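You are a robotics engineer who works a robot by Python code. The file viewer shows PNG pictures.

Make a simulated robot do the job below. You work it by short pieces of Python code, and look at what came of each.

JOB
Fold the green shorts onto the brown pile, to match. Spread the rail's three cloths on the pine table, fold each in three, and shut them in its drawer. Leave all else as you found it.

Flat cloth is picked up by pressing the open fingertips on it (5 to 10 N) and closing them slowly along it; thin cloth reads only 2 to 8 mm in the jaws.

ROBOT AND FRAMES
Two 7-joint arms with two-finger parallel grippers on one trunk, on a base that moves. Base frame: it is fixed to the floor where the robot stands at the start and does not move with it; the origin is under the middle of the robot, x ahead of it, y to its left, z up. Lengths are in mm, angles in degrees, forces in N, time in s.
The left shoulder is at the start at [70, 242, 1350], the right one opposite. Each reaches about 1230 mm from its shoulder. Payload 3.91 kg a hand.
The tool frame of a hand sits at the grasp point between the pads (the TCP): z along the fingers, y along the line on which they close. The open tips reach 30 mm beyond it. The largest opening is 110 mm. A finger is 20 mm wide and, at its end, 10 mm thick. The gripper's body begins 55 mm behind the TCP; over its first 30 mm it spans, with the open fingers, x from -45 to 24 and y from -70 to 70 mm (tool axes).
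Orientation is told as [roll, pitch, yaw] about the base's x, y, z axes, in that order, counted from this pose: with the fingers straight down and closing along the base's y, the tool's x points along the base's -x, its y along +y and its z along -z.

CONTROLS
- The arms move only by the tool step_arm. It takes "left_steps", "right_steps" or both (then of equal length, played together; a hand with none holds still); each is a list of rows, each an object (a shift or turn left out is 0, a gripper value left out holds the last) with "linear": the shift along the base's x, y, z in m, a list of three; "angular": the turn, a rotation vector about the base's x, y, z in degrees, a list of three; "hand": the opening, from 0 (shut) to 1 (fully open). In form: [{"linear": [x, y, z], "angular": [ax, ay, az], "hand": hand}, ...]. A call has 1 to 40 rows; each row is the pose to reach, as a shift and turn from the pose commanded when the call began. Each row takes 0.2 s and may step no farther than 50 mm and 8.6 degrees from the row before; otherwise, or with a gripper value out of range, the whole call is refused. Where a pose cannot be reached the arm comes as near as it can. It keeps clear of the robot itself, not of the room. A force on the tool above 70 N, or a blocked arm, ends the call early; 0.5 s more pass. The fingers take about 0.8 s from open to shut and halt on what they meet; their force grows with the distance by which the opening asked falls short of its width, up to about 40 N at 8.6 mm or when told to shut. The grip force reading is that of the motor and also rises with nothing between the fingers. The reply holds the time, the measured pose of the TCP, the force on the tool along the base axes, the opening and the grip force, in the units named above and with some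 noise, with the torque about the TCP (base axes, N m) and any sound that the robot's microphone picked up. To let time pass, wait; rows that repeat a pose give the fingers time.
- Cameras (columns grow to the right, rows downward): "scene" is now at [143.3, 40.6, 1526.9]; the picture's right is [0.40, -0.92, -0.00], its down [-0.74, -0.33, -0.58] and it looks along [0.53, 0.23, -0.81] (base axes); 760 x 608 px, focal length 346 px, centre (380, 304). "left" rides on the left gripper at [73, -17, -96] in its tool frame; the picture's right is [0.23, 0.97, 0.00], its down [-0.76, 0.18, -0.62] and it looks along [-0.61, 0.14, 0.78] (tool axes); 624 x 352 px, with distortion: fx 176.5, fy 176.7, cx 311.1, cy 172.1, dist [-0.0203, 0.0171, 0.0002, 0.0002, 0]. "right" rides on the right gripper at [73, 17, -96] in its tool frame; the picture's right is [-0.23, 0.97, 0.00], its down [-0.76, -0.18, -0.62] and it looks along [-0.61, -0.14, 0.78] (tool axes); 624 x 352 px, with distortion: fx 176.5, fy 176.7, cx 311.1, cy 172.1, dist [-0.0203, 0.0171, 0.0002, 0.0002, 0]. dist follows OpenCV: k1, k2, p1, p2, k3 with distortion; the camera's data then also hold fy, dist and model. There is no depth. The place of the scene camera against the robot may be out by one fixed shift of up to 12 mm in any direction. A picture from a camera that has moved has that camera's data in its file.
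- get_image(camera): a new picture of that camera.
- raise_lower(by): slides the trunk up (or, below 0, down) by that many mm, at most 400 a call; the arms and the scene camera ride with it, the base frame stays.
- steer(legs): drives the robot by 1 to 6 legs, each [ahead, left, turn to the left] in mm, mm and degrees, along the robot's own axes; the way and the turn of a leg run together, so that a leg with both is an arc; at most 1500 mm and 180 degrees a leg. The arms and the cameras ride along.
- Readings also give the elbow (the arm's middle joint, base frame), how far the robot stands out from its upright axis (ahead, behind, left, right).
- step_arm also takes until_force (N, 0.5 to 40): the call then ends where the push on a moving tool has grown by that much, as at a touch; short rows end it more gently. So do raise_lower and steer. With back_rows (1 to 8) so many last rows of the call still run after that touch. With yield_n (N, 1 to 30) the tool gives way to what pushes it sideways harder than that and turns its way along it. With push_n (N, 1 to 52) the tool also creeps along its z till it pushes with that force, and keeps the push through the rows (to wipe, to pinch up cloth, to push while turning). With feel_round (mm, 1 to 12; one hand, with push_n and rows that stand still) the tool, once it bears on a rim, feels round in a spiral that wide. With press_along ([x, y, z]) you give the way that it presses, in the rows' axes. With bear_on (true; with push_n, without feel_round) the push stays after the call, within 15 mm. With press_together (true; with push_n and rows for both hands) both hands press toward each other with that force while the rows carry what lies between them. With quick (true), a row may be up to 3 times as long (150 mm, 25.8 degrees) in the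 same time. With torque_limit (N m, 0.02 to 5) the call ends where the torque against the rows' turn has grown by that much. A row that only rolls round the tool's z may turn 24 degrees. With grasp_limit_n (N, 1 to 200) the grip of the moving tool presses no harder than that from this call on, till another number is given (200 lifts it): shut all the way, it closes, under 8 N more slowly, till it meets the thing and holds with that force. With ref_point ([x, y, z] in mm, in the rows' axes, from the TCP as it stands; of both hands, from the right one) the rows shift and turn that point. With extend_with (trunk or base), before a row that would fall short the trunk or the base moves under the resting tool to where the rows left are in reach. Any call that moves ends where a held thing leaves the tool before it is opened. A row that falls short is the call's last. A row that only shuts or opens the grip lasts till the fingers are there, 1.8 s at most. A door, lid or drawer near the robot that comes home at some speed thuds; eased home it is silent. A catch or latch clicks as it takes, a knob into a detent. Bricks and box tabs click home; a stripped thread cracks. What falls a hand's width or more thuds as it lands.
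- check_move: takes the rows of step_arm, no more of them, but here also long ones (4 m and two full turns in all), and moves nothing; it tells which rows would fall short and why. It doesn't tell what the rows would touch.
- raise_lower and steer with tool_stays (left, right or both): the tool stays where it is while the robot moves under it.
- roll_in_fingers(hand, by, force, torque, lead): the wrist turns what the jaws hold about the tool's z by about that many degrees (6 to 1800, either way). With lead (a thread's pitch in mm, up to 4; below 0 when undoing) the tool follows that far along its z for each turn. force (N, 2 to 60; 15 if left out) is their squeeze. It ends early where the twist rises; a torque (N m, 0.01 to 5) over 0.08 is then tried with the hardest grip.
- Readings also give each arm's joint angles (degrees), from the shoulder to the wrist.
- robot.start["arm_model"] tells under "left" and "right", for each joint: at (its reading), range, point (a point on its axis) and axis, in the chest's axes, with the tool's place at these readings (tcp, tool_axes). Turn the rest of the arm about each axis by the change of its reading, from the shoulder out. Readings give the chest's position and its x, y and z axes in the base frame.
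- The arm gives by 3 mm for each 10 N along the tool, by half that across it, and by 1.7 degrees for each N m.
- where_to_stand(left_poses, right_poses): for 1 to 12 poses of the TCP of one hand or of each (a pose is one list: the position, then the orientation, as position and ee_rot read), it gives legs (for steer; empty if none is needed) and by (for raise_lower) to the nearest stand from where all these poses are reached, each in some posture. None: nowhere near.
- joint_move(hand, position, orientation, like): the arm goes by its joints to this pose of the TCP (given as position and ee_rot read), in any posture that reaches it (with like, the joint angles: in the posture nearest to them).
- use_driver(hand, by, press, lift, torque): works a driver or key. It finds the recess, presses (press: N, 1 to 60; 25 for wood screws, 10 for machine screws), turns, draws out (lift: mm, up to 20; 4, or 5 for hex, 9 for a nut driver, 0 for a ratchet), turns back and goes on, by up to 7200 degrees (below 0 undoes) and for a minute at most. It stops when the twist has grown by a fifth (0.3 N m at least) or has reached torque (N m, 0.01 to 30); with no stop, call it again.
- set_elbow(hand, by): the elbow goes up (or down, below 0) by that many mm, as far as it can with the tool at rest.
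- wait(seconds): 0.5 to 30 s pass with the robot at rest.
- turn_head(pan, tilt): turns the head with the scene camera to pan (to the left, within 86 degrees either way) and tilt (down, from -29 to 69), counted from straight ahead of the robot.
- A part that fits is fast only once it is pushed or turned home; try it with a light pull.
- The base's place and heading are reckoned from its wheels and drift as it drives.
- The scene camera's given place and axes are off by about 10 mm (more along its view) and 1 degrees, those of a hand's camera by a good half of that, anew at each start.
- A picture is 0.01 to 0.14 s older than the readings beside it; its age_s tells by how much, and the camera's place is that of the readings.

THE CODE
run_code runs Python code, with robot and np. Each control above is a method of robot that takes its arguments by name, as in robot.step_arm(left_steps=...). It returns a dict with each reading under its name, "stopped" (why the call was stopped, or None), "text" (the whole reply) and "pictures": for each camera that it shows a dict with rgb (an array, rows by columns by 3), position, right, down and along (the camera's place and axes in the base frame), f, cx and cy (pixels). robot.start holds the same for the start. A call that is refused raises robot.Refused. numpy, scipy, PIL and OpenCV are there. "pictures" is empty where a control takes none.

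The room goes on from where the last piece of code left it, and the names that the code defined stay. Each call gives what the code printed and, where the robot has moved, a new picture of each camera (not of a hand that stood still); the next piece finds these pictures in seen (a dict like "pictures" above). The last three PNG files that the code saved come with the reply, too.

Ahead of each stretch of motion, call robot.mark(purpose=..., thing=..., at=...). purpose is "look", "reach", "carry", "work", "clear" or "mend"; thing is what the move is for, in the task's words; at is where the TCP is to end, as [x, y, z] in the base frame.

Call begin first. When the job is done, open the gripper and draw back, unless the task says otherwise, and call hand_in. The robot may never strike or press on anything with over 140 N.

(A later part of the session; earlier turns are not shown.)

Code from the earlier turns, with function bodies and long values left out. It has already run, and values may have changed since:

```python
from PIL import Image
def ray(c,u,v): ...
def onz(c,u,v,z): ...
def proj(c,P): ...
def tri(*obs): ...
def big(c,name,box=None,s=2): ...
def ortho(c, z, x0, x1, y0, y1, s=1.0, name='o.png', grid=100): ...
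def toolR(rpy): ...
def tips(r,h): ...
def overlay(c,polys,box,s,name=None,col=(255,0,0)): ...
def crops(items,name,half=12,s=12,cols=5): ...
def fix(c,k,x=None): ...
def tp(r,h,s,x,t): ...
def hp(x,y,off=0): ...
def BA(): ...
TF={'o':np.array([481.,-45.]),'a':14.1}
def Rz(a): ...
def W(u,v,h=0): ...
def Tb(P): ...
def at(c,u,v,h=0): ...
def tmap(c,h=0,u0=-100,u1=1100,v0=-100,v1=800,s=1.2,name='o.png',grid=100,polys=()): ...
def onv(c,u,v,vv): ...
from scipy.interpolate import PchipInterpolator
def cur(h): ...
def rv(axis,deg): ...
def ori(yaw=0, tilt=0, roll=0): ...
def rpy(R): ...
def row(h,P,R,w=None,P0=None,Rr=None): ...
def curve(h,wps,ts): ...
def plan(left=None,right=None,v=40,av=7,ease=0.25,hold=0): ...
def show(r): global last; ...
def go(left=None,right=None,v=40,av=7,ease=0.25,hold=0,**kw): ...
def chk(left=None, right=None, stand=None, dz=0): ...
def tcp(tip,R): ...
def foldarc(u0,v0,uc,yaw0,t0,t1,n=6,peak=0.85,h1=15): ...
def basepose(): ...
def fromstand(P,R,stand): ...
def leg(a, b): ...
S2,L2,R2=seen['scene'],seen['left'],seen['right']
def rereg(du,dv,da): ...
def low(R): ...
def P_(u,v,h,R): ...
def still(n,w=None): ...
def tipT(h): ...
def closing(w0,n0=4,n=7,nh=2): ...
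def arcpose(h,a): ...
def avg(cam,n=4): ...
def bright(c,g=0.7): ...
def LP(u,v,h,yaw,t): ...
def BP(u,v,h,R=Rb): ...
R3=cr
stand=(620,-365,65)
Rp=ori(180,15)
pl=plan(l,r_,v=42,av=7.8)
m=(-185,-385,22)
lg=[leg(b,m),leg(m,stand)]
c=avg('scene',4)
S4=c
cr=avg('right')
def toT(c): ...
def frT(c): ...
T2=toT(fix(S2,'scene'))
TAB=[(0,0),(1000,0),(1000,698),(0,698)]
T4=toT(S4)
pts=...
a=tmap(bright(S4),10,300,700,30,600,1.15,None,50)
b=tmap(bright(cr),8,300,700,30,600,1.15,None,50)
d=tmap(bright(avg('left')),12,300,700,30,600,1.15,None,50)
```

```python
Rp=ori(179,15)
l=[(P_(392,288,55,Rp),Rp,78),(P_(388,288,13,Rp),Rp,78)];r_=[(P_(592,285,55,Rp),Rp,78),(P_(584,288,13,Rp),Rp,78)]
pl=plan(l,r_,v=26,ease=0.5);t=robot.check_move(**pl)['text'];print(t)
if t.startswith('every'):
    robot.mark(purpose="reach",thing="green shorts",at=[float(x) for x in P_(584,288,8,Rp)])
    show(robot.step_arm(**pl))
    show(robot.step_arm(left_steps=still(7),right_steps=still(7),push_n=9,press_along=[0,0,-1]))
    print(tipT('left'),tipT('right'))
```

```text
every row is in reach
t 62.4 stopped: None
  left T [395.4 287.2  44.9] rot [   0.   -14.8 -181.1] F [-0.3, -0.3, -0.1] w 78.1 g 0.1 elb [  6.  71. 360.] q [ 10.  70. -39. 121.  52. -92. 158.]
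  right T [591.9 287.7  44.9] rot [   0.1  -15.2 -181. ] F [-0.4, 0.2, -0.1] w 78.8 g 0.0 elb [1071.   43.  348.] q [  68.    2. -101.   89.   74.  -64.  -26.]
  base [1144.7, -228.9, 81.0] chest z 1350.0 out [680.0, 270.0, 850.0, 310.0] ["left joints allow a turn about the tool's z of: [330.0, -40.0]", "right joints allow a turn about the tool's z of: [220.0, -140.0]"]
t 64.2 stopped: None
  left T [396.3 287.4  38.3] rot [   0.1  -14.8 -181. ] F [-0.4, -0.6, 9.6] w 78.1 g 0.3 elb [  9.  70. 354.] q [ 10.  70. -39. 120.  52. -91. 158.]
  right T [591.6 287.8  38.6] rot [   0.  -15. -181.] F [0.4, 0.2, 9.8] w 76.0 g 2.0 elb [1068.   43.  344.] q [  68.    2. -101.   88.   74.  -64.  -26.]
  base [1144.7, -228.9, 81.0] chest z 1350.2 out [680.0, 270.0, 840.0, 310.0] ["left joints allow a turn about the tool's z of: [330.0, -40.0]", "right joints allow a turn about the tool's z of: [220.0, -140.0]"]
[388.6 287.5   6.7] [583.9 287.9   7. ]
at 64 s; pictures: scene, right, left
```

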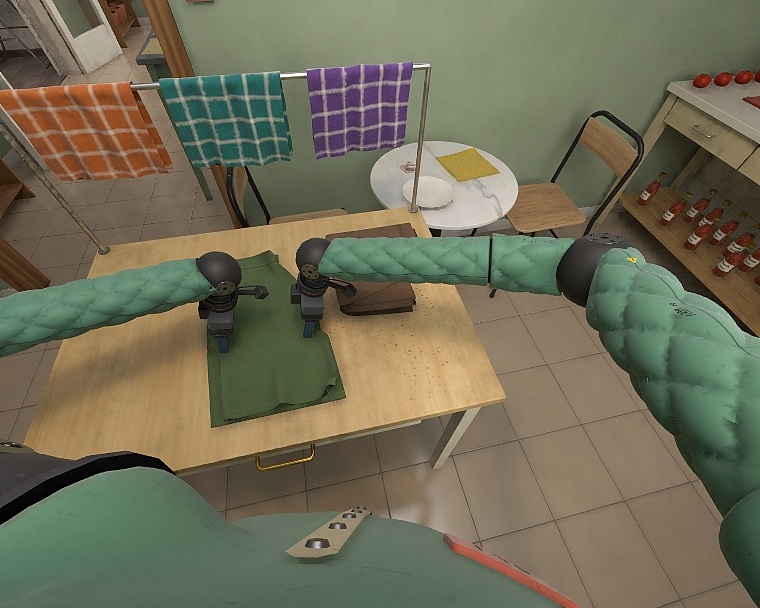

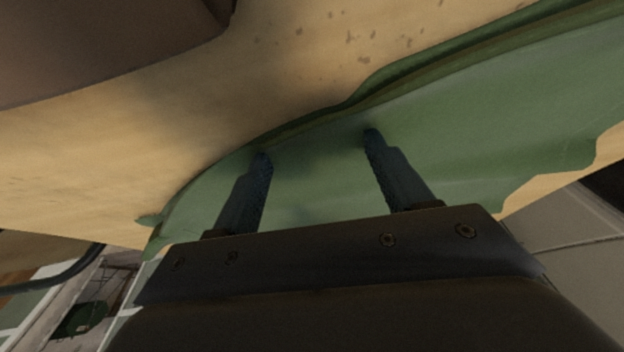

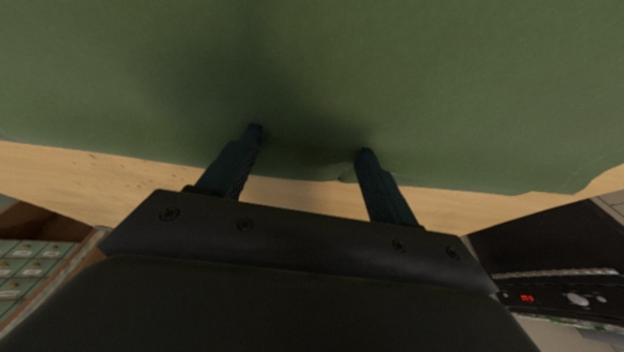

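```python
show(robot.step_arm(left_steps=closing(76,0,9,2),right_steps=closing(76,0,9,2),push_n=9,press_along=[0,0,-1]))
print(tipT('left'),tipT('right'))
c=avg('scene',3);cr=avg('right',3)
big(bright(c),'a.png',(190,240,440,440),5);big(bright(cr),'b.png',(200,60,440,230),5)
```

```text
t 69.9 stopped: None
  left T [397.1 287.5  38.9] rot [   0.2  -14.8 -181. ] F [2.0, 1.3, 9.3] w 9.7 g 39.8 elb [  9.  70. 354.] q [ 10.  70. -39. 120.  52. -91. 158.]
  right T [591.  288.1  38.5] rot [  -0.1  -15.1 -181. ] F [-1.1, 0.1, 9.5] w 6.5 g 24.9 elb [1067.   42.  343.] q [  68.    2. -101.   88.   74.  -64.  -26.]
  base [1144.7, -228.9, 81.0] chest z 1350.1 out [680.0, 270.0, 840.0, 310.0] ["left joints allow a turn about the tool's z of: [330.0, -40.0]", "right joints allow a turn about the tool's z of: [220.0, -140.0]"]
[389.4 287.5   7.3] [583.2 288.2   6.9]
at 74 s; pictures: scene, right, left, a.png, b.png
```

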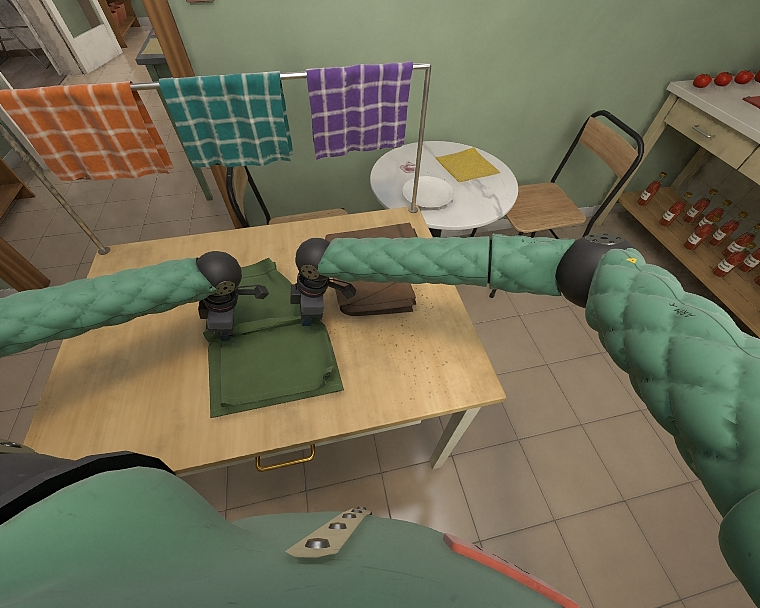

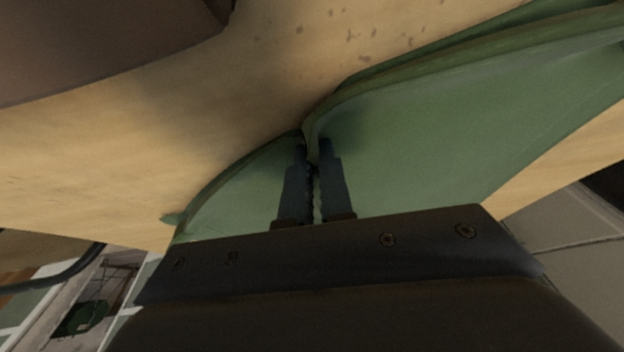

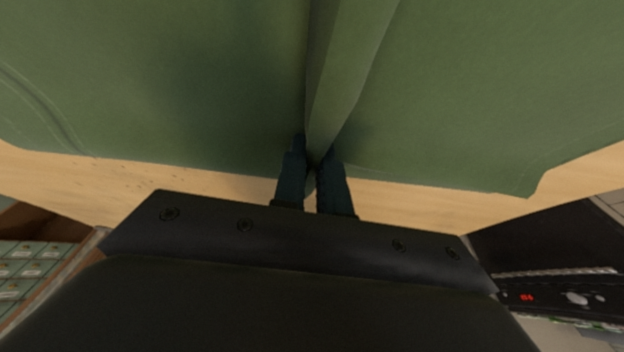

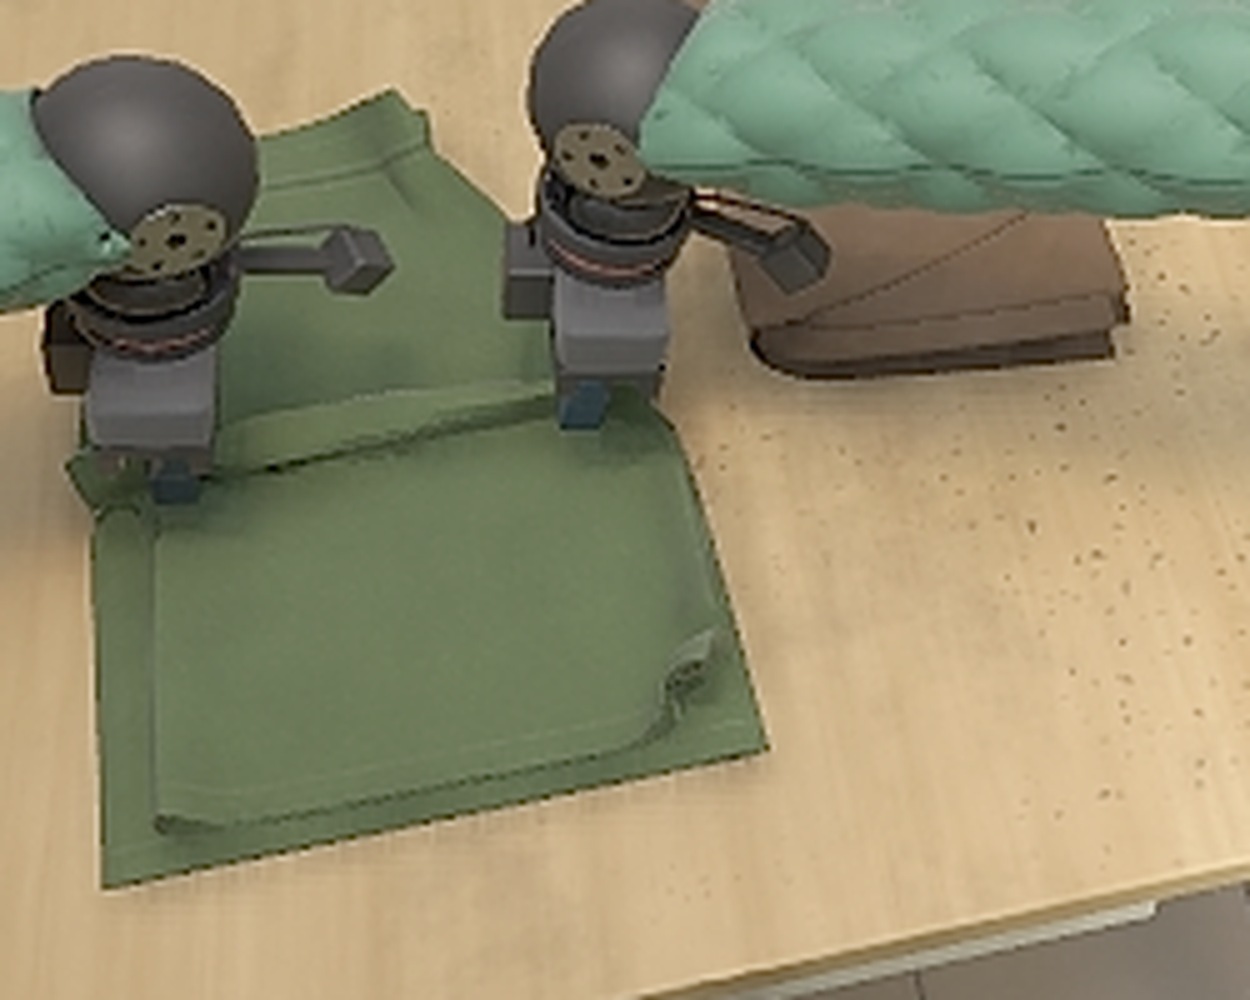

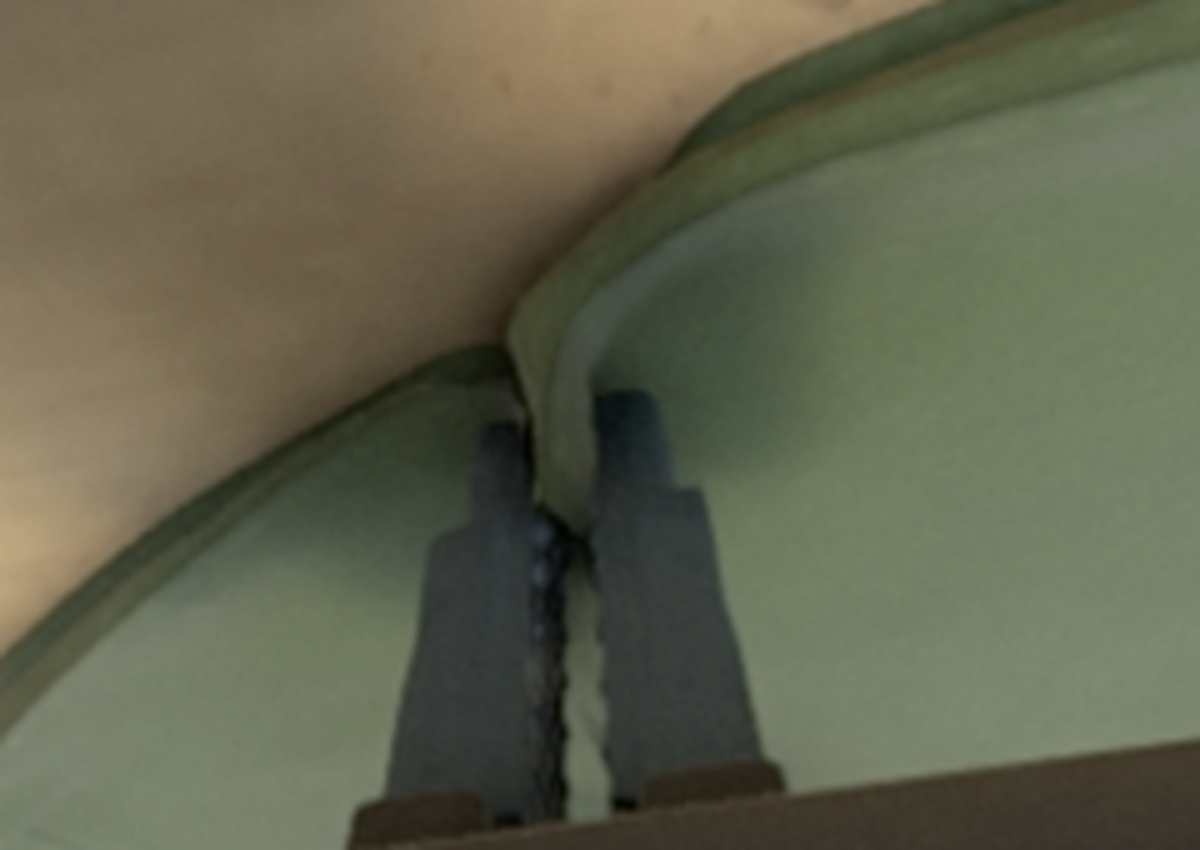

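```python
def SP(mu,mv,h,th,lay=0,sep=192):
    # both hands on the fold line; th: turn from the pick-up; lay: fingers lean toward the free ends
    Q=Rz(TF['a']+th);R=Q@rv([1,0,0],lay)@Rz(-TF['a'])@ori(179,15)
    d=Rz(th)@np.array([sep/2,0,0])
    return (tcp(W(mu-d[0],mv-d[1],h),R),R),(tcp(W(mu+d[0],mv+d[1],h),R),R)
def both(ps,**kw): return go(left=[q[0] for q in ps],right=[q[1] for q in ps],**kw)
robot.mark(purpose="carry",thing="green shorts",at=[float(x) for x in SP(700,441,55,-90,55)[1][0]])
both([SP(486,288,130,0),SP(495,290,290,-4)],v=32,ease=0.4)
c=avg('scene',2);big(bright(c),'a.png',(170,180,440,440),4.5)
```

```text
t 77.0 stopped: None
  left T [405.5 296.5 315.9] rot [   0.   -15.4 -184.8] F [0.9, 0.1, -1.6] w 8.6 g 38.1 elb [ -7.  99. 451.] q [  25.   78.  -26.  133.   75. -111.  156.]
  right T [598.7 282.3 316.2] rot [  -0.1  -14.9 -184.8] F [-1.7, -0.1, -1.2] w 6.5 g 23.9 elb [1107.   67.  489.] q [ 83.   5. -88. 101.  87. -78. -15.]
  base [1144.7, -228.9, 81.0] chest z 1349.6 out [700.0, 270.0, 870.0, 320.0] ["left joints allow a turn about the tool's z of: [320.0, -10.0]", "right joints allow a turn about the tool's z of: [200.0, -150.0]"]
at 78 s; pictures: scene, right, left, a.png
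```

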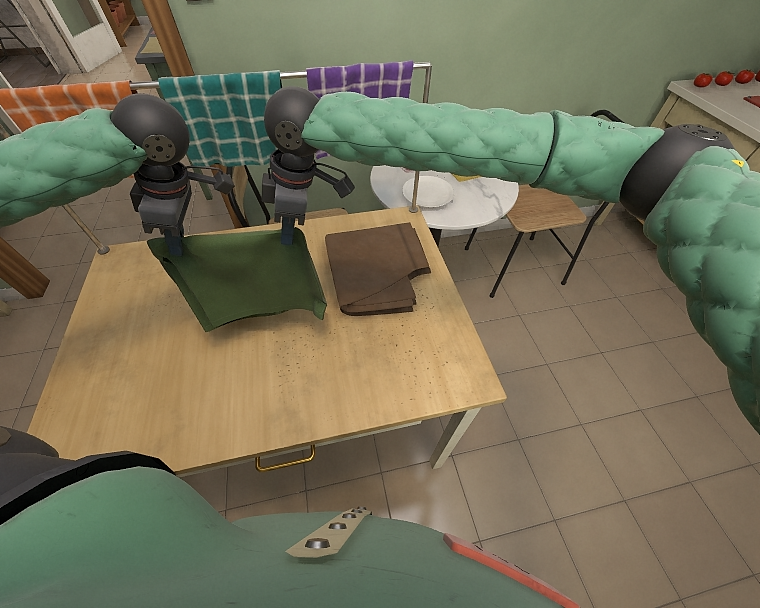

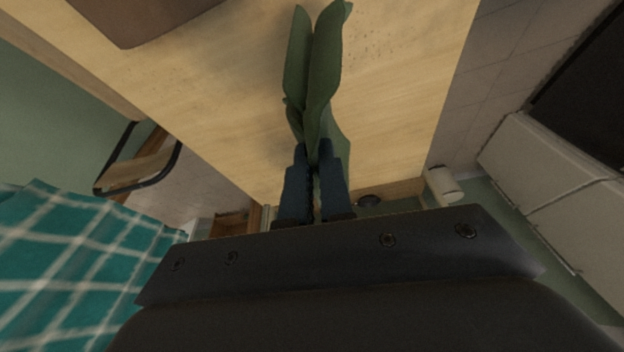

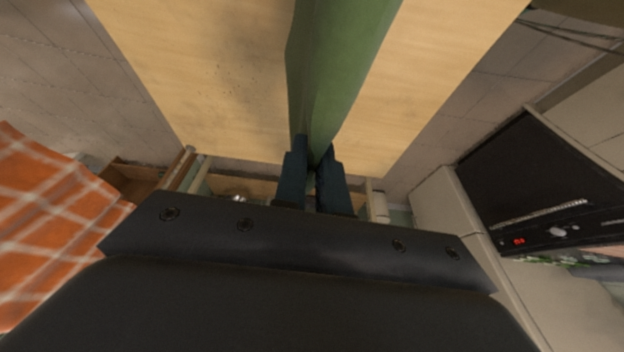

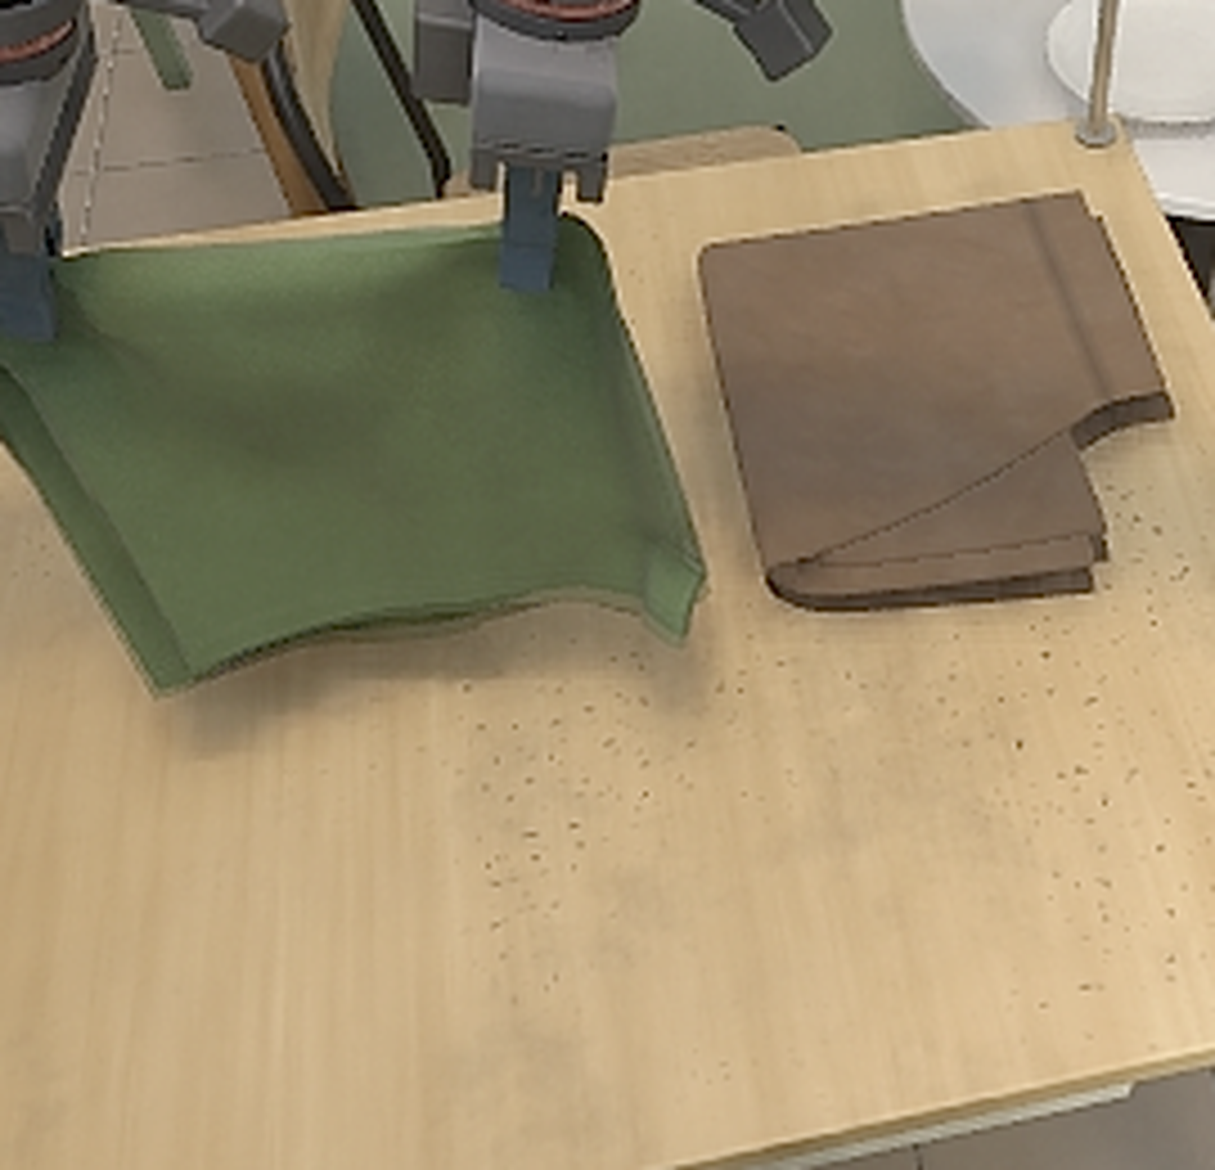

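```python
path1=[SP(690,370,305,-42),SP(920,435,300,-80),SP(1018,441,264,-90)]
path2=[SP(985,441,224,-90,2),SP(945,441,200,-90,8),SP(850,441,143,-90,25)]
path3=[SP(765,441,88,-90,44),SP(708,441,52,-90,55)]
ps=path1+path2+path3
print(chk([q[0] for q in ps],[q[1] for q in ps]))
```

```text
every row is in reach
at 81 s; pictures: scene
```

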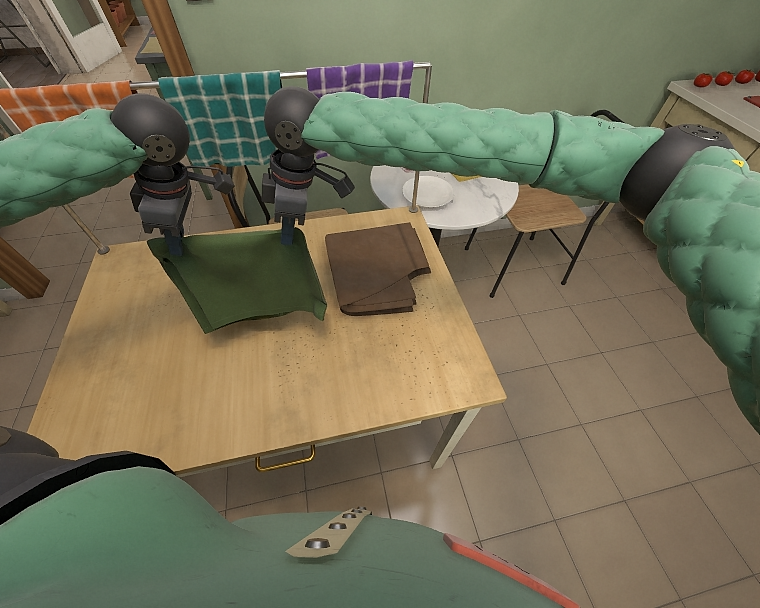

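```python
def dense(f,params,n=4):
    params=np.array(params,float);d=np.r_[0,np.cumsum(np.linalg.norm(np.diff(params[:,:3],axis=0),axis=1)+1e-3)]
    g=PchipInterpolator(d,params);ts=np.concatenate([np.linspace(d[i],d[i+1],n+1)[1:] for i in range(len(d)-1)])
    return [f(*g(t)) for t in ts]
PILE=[(674,305),(674,583),(940,590),(941,398),(868,370),(868,283),(700,283)]
c=avg('scene',3);T5=toT(c);tmap(c,24,600,1020,230,680,2,'c.png',50,[PILE])
both(dense(SP,[(495,290,290,-4,0),(690,370,305,-42,0),(920,435,300,-80,0),(1018,441,266,-90,0)]),v=42)
both(dense(SP,[(1018,441,266,-90,0),(985,441,224,-90,2),(945,441,200,-90,8),(850,441,143,-90,25)],2),v=25)
c=avg('scene',2);big(bright(c),'a.png',(290,130,520,340),5)
```

```text
t 86.5 stopped: None
  left T [1019.2  528.8  294.5] rot [ -0.3 -14.7  88.7] F [0.0, -0.6, -0.7] w 7.9 g 35.2 elb [533. 317. 452.] q [ 78.  18. -76.  71.  61. -91.  75.]
  right T [1019.8  336.8  294.1] rot [  0.3 -15.   88.8] F [-0.5, 0.9, -1.3] w 6.5 g 24.2 elb [1319. -121.  496.] q [ 83.  35. -88. 103.  73. -78.  44.]
  base [1144.7, -228.9, 81.0] chest z 1349.2 out [1020.0, 270.0, 470.0, 600.0] ["left joints allow a turn about the tool's z of: [250.0, -130.0]", "right joints allow a turn about the tool's z of: [130.0, -210.0]"]
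t 89.6 stopped: None
  left T [836.7 529.6 169.4] rot [-25.5 -14.   95.6] F [0.8, -0.3, 1.1] w 7.9 g 34.5 elb [291. 281. 357.] q [ 61.  42. -70.  92.  60. -62.  76.]
  right T [836.6 338.4 169.1] rot [-25.9 -14.1  95.7] F [-0.5, 0.7, -1.2] w 6.5 g 23.6 elb [1172.   24.  460.] q [  81.   13. -102.   99.   53.  -93.   63.]
  base [1144.7, -228.9, 81.0] chest z 1348.7 out [930.0, 270.0, 680.0, 400.0] ["left joints allow a turn about the tool's z of: [260.0, -130.0]", "right joints allow a turn about the tool's z of: [170.0, -250.0]"]
at 90 s; pictures: scene, right, left, c.png, a.png
```

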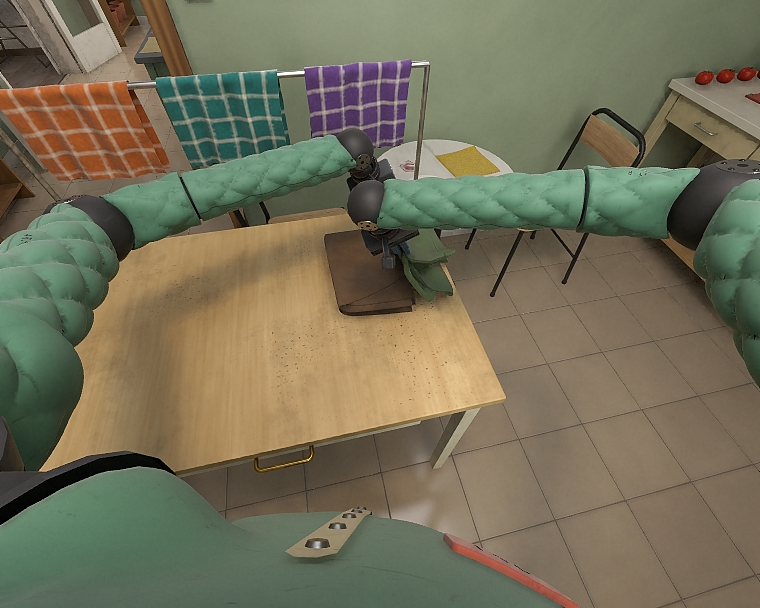

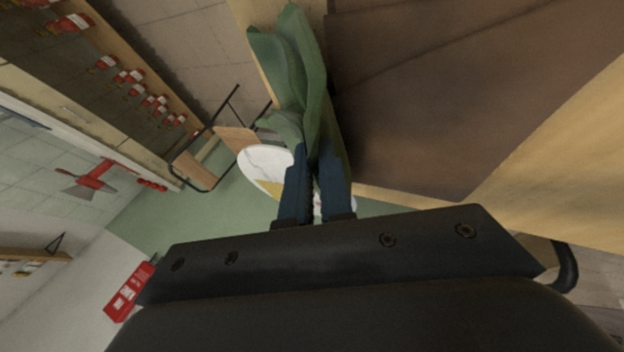

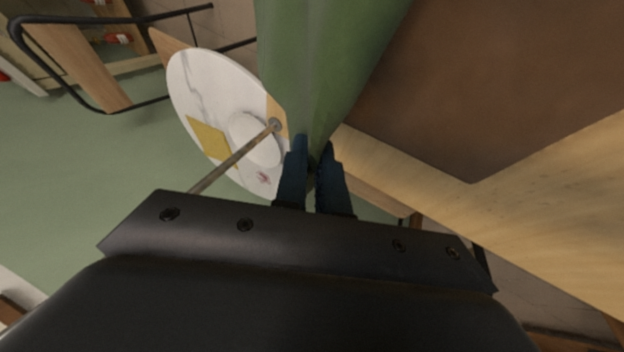

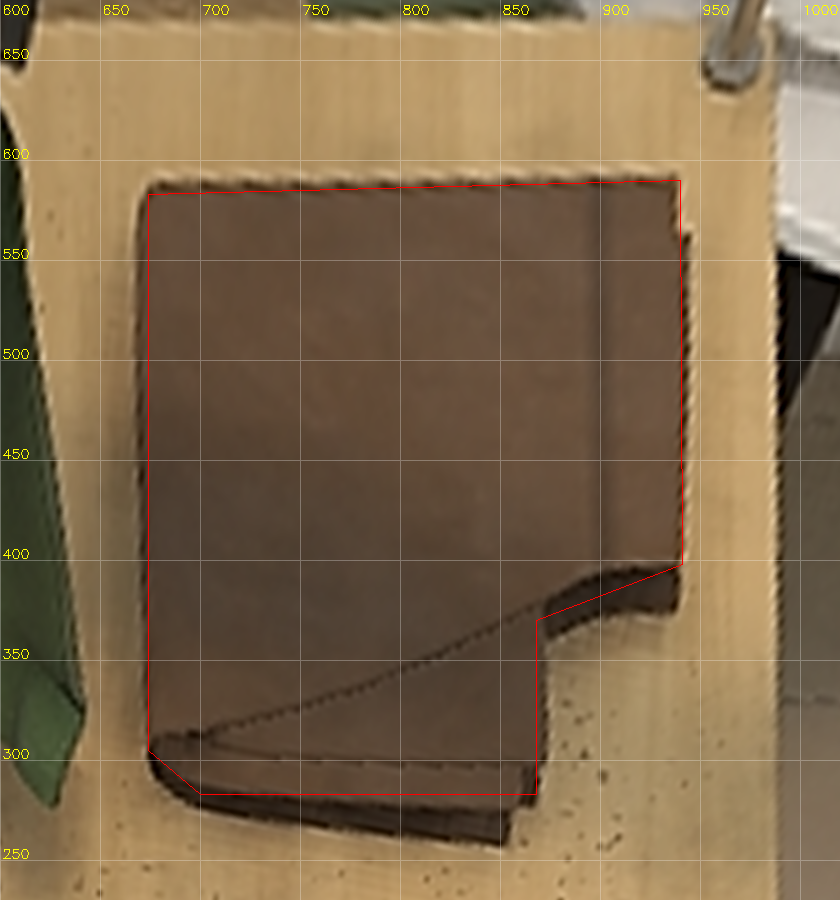

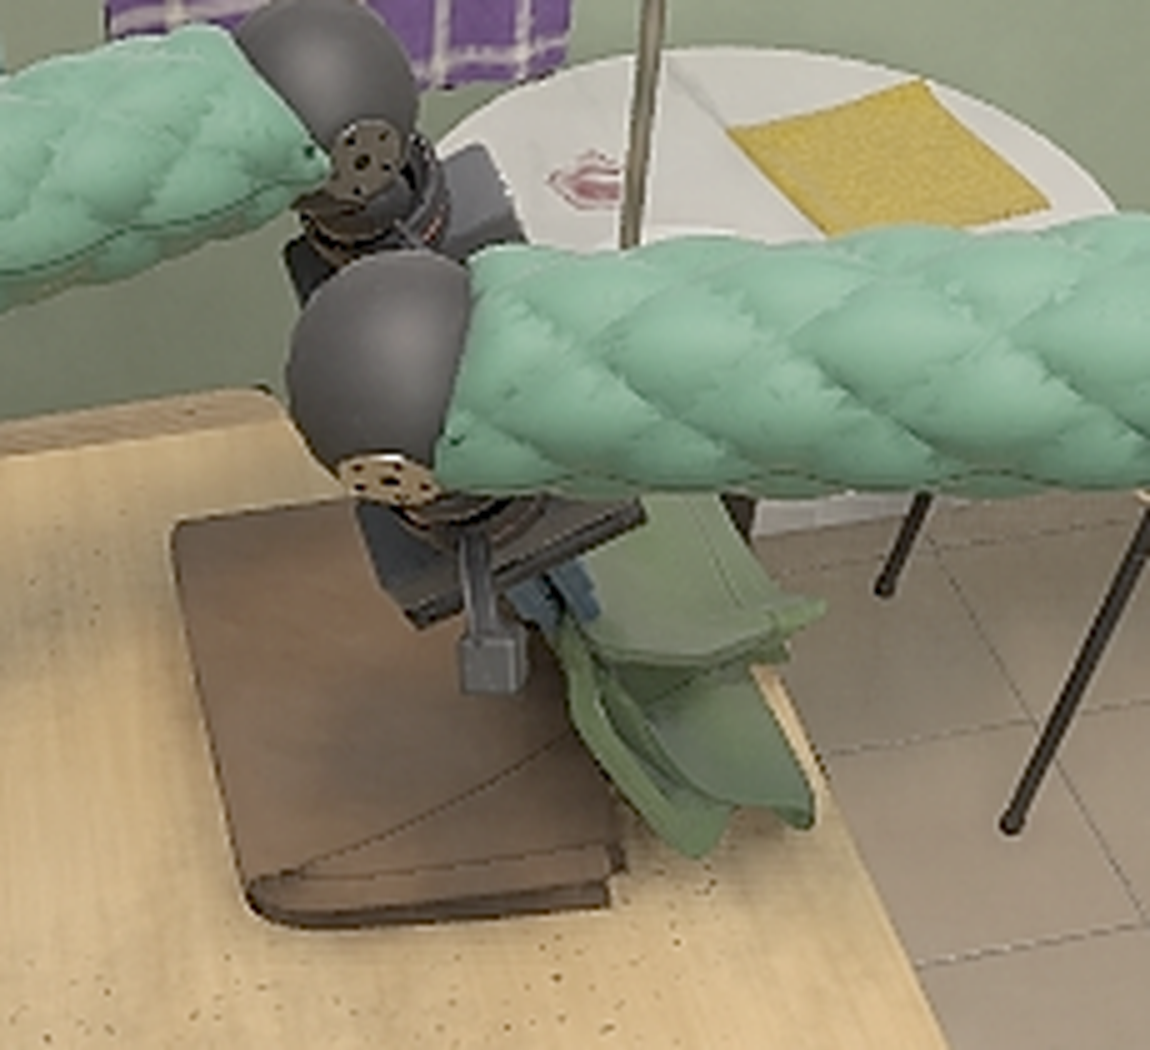

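```python
both(dense(SP,[(850,441,143,-90,25),(765,442,90,-90,44),(708,443,54,-90,55)],2),v=22)
c=avg('scene',3);big(bright(c),'a.png',(290,180,480,340),6);tmap(bright(c),36,600,1020,230,680,2,'c.png',50,[PILE]);
```

```text
t 92.7 stopped: None
  left T [681.9 531.4  69.9] rot [-56.4  -9.1 102.2] F [2.8, 0.1, 3.8] w 7.9 g 34.4 elb [141. 184. 309.] q [ 39.  56. -60.  92.  93. -24.  43.]
  right T [683.7 338.8  71.2] rot [-56.4  -9.1 101.7] F [0.2, 0.6, -0.4] w 6.5 g 23.6 elb [944. 101. 406.] q [  75.  -13. -117.   78.   47. -112.   66.]
  base [1144.7, -228.9, 81.0] chest z 1349.3 out [870.0, 270.0, 770.0, 320.0] ["left joints allow a turn about the tool's z of: [210.0, -180.0]", "right joints allow a turn about the tool's z of: [110.0, -160.0]"]
at 93 s; pictures: scene, right, left, a.png, c.png
```

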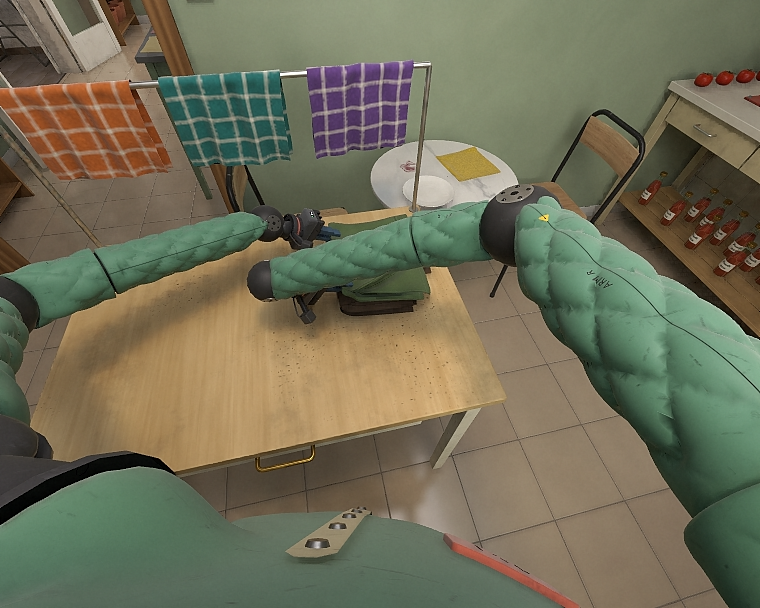

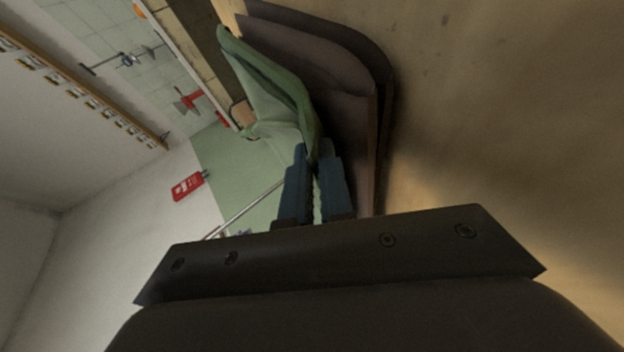

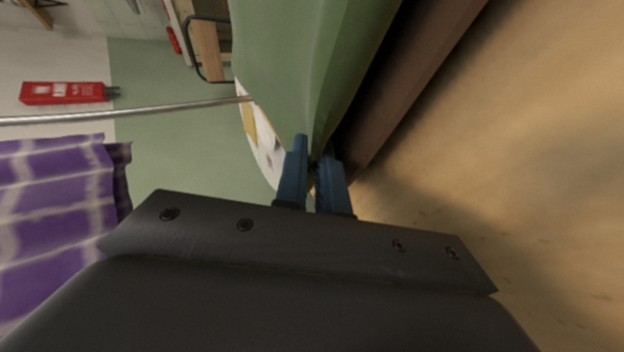

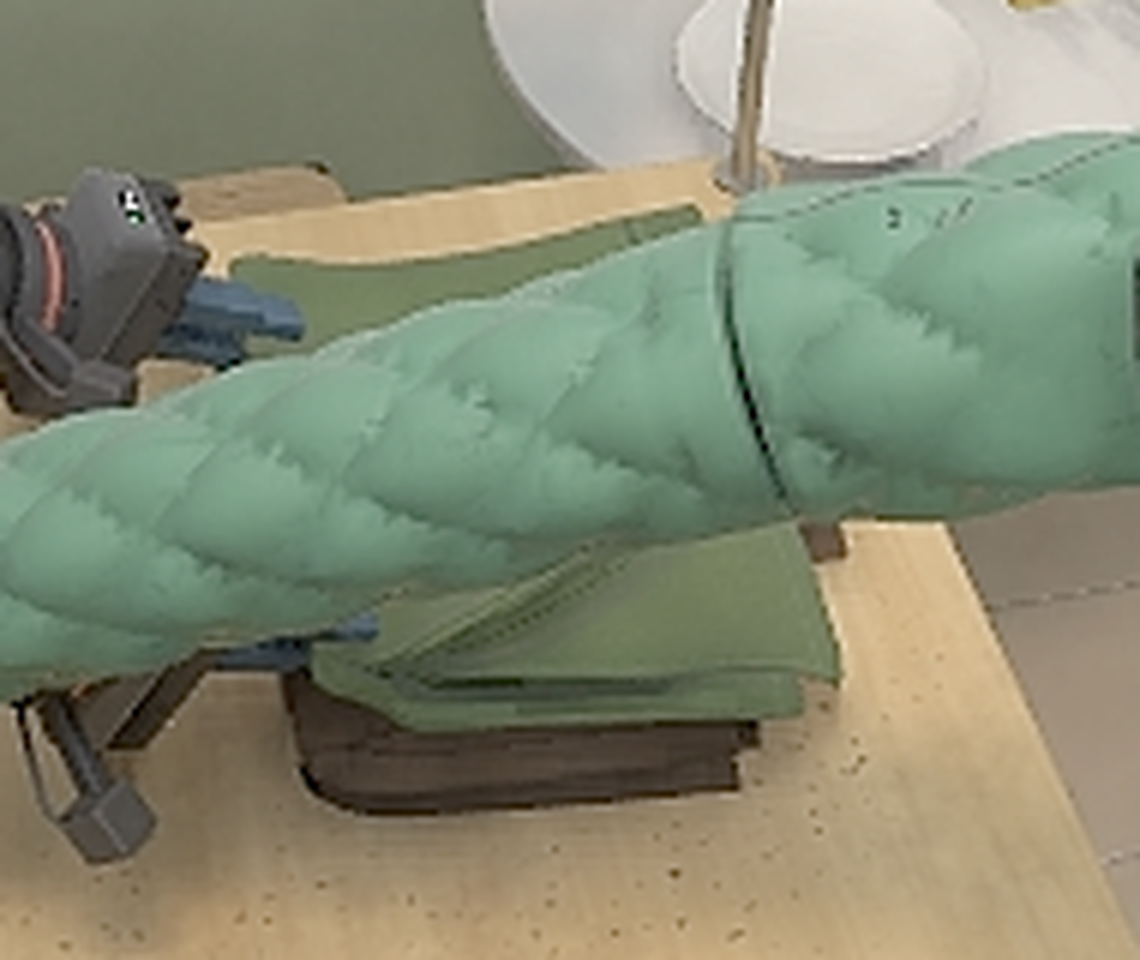

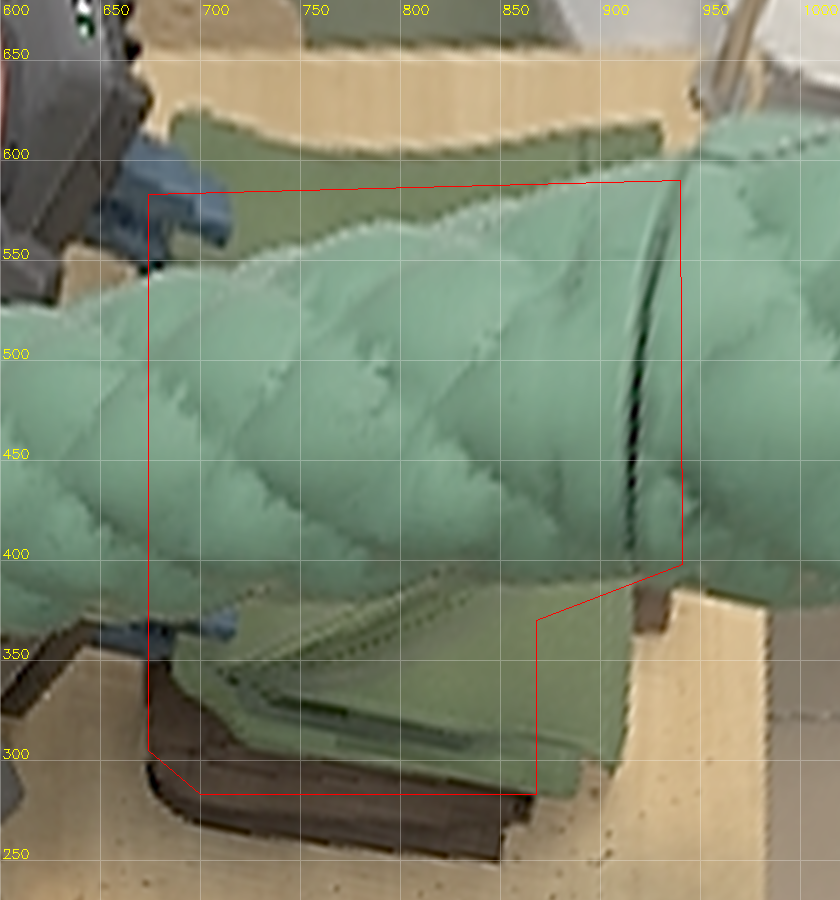

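```python
def w_(q,w): return (q[0]+(w,),q[1]+(w,))
robot.mark(purpose="clear",thing="green shorts",at=[float(x) for x in SP(560,400,130,-90,15)[1][0]])
both([w_(SP(708,443,57,-90,55),30)],v=1.0,ease=0)
a,b=SP(645,441,62,-90,52)
Rn=ori(90,15)
go(left=[a+(32,),(P_(440,470,130,Rn),Rn,45)],right=[b+(32,),(P_(620,200,130,Rn),Rn,45)],v=30,ease=0.5)
c=avg('scene',4);big(bright(c),'a.png',(290,180,480,340),6);tmap(bright(c),40,600,1020,230,680,2,'c.png',50,[PILE]);
```

```text
t 94.8 stopped: None
  left T [686.3 531.   73.9] rot [-56.3  -9.3 101.8] F [2.1, 0.2, 3.8] w 29.9 g 0.2 elb [144. 185. 309.] q [ 40.  56. -60.  92.  92. -24.  44.]
  right T [684.6 339.2  72.9] rot [-56.1  -9.6 101.8] F [0.0, -0.2, -0.5] w 29.9 g 0.0 elb [947. 101. 406.] q [  76.  -13. -117.   78.   47. -111.   66.]
  base [1144.7, -228.9, 81.0] chest z 1349.3 out [870.0, 270.0, 770.0, 320.0] ["left joints allow a turn about the tool's z of: [210.0, -180.0]", "right joints allow a turn about the tool's z of: [110.0, -160.0]"]
t 97.9 stopped: None
  left T [440.  462.6 161.8] rot [  0.3 -15.1  89.5] F [-0.2, -0.3, 0.5] w 45.0 g 0.1 elb [ 26. 143. 459.] q [ 51.  76. -68. 113.  61. -72.  66.]
  right T [620.2 192.1 162.2] rot [  0.1 -14.8  89.9] F [-0.3, 0.7, -0.2] w 45.0 g 0.0 elb [1109.   22.  344.] q [ 68.   7. -94. 114.  52. -90.  81.]
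  base [1144.7, -228.9, 81.0] chest z 1349.1 out [710.0, 270.0, 850.0, 340.0] ["left joints allow a turn about the tool's z of: [240.0, -110.0]", "right joints allow a turn about the tool's z of: [130.0, -280.0]"]
at 98 s; pictures: scene, right, left, a.png, c.png
```

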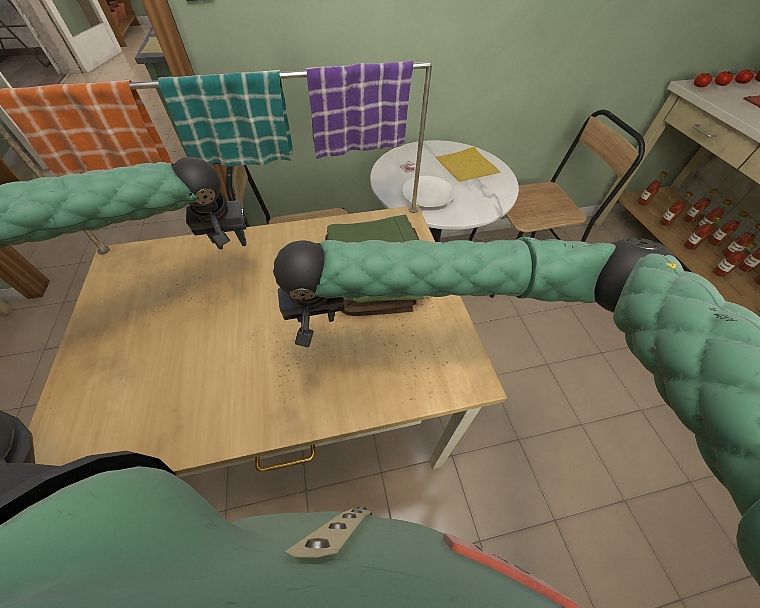

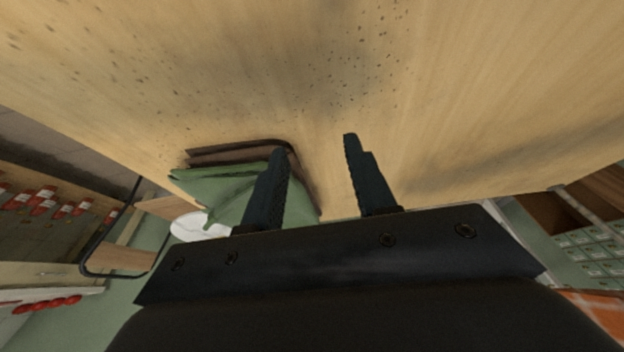

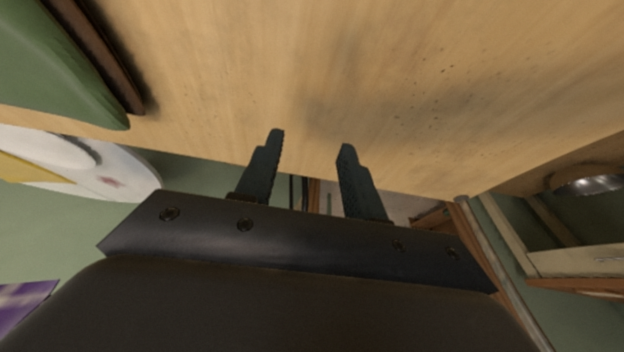

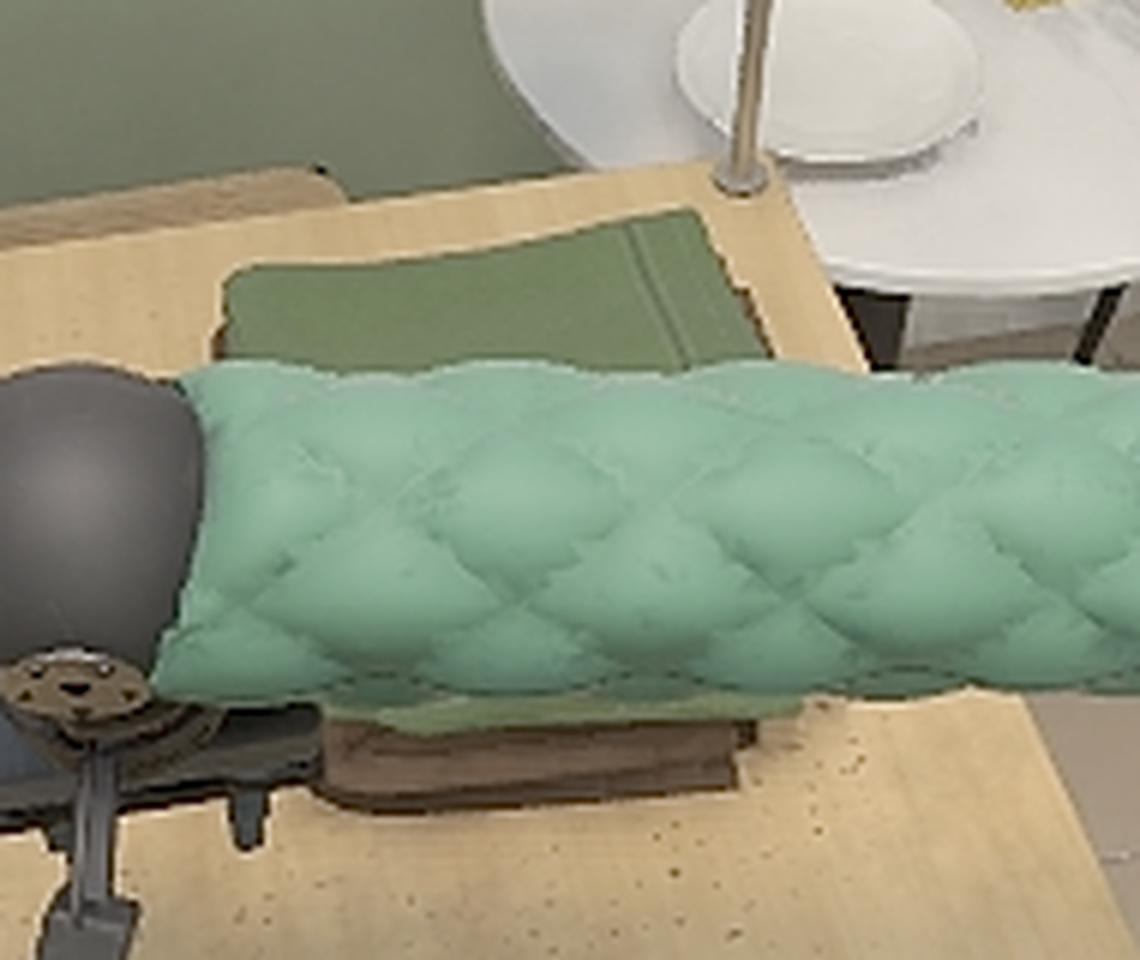

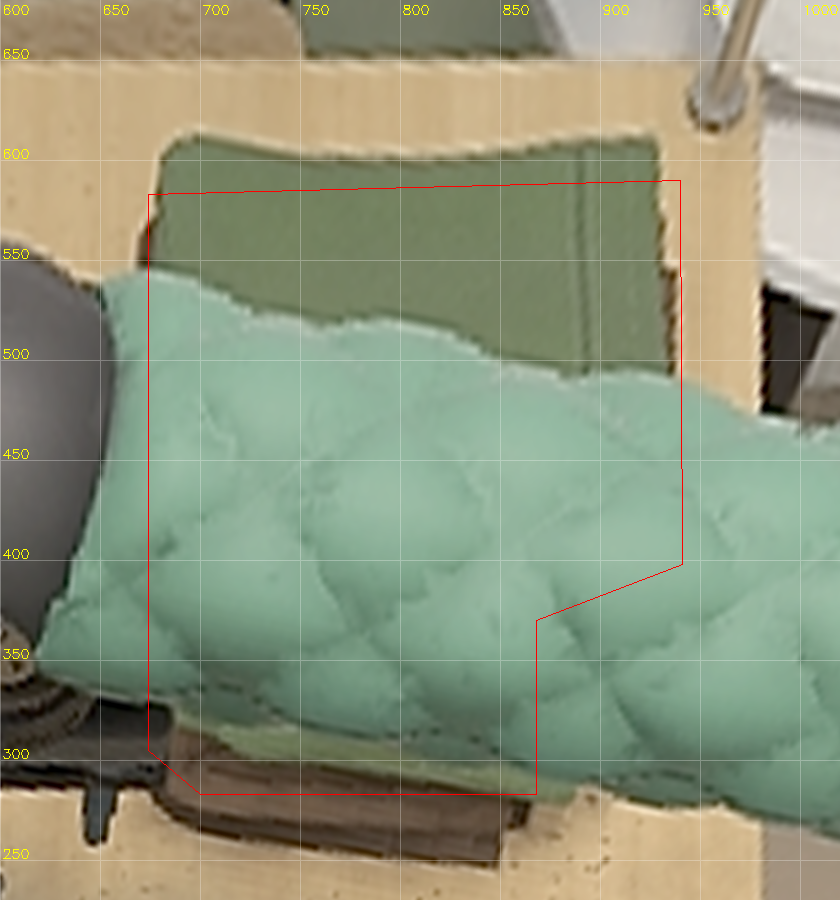

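```python
T6=toT(c)
big(S4,'a.png',(0,50,440,200),3.5)
big(T2,'b.png',(40,0,380,260),4.2)
big(bright(avg('right')),'c.png',(150,120,340,250),7)
```

```text
at 98 s; pictures: a.png, b.png, c.png
```

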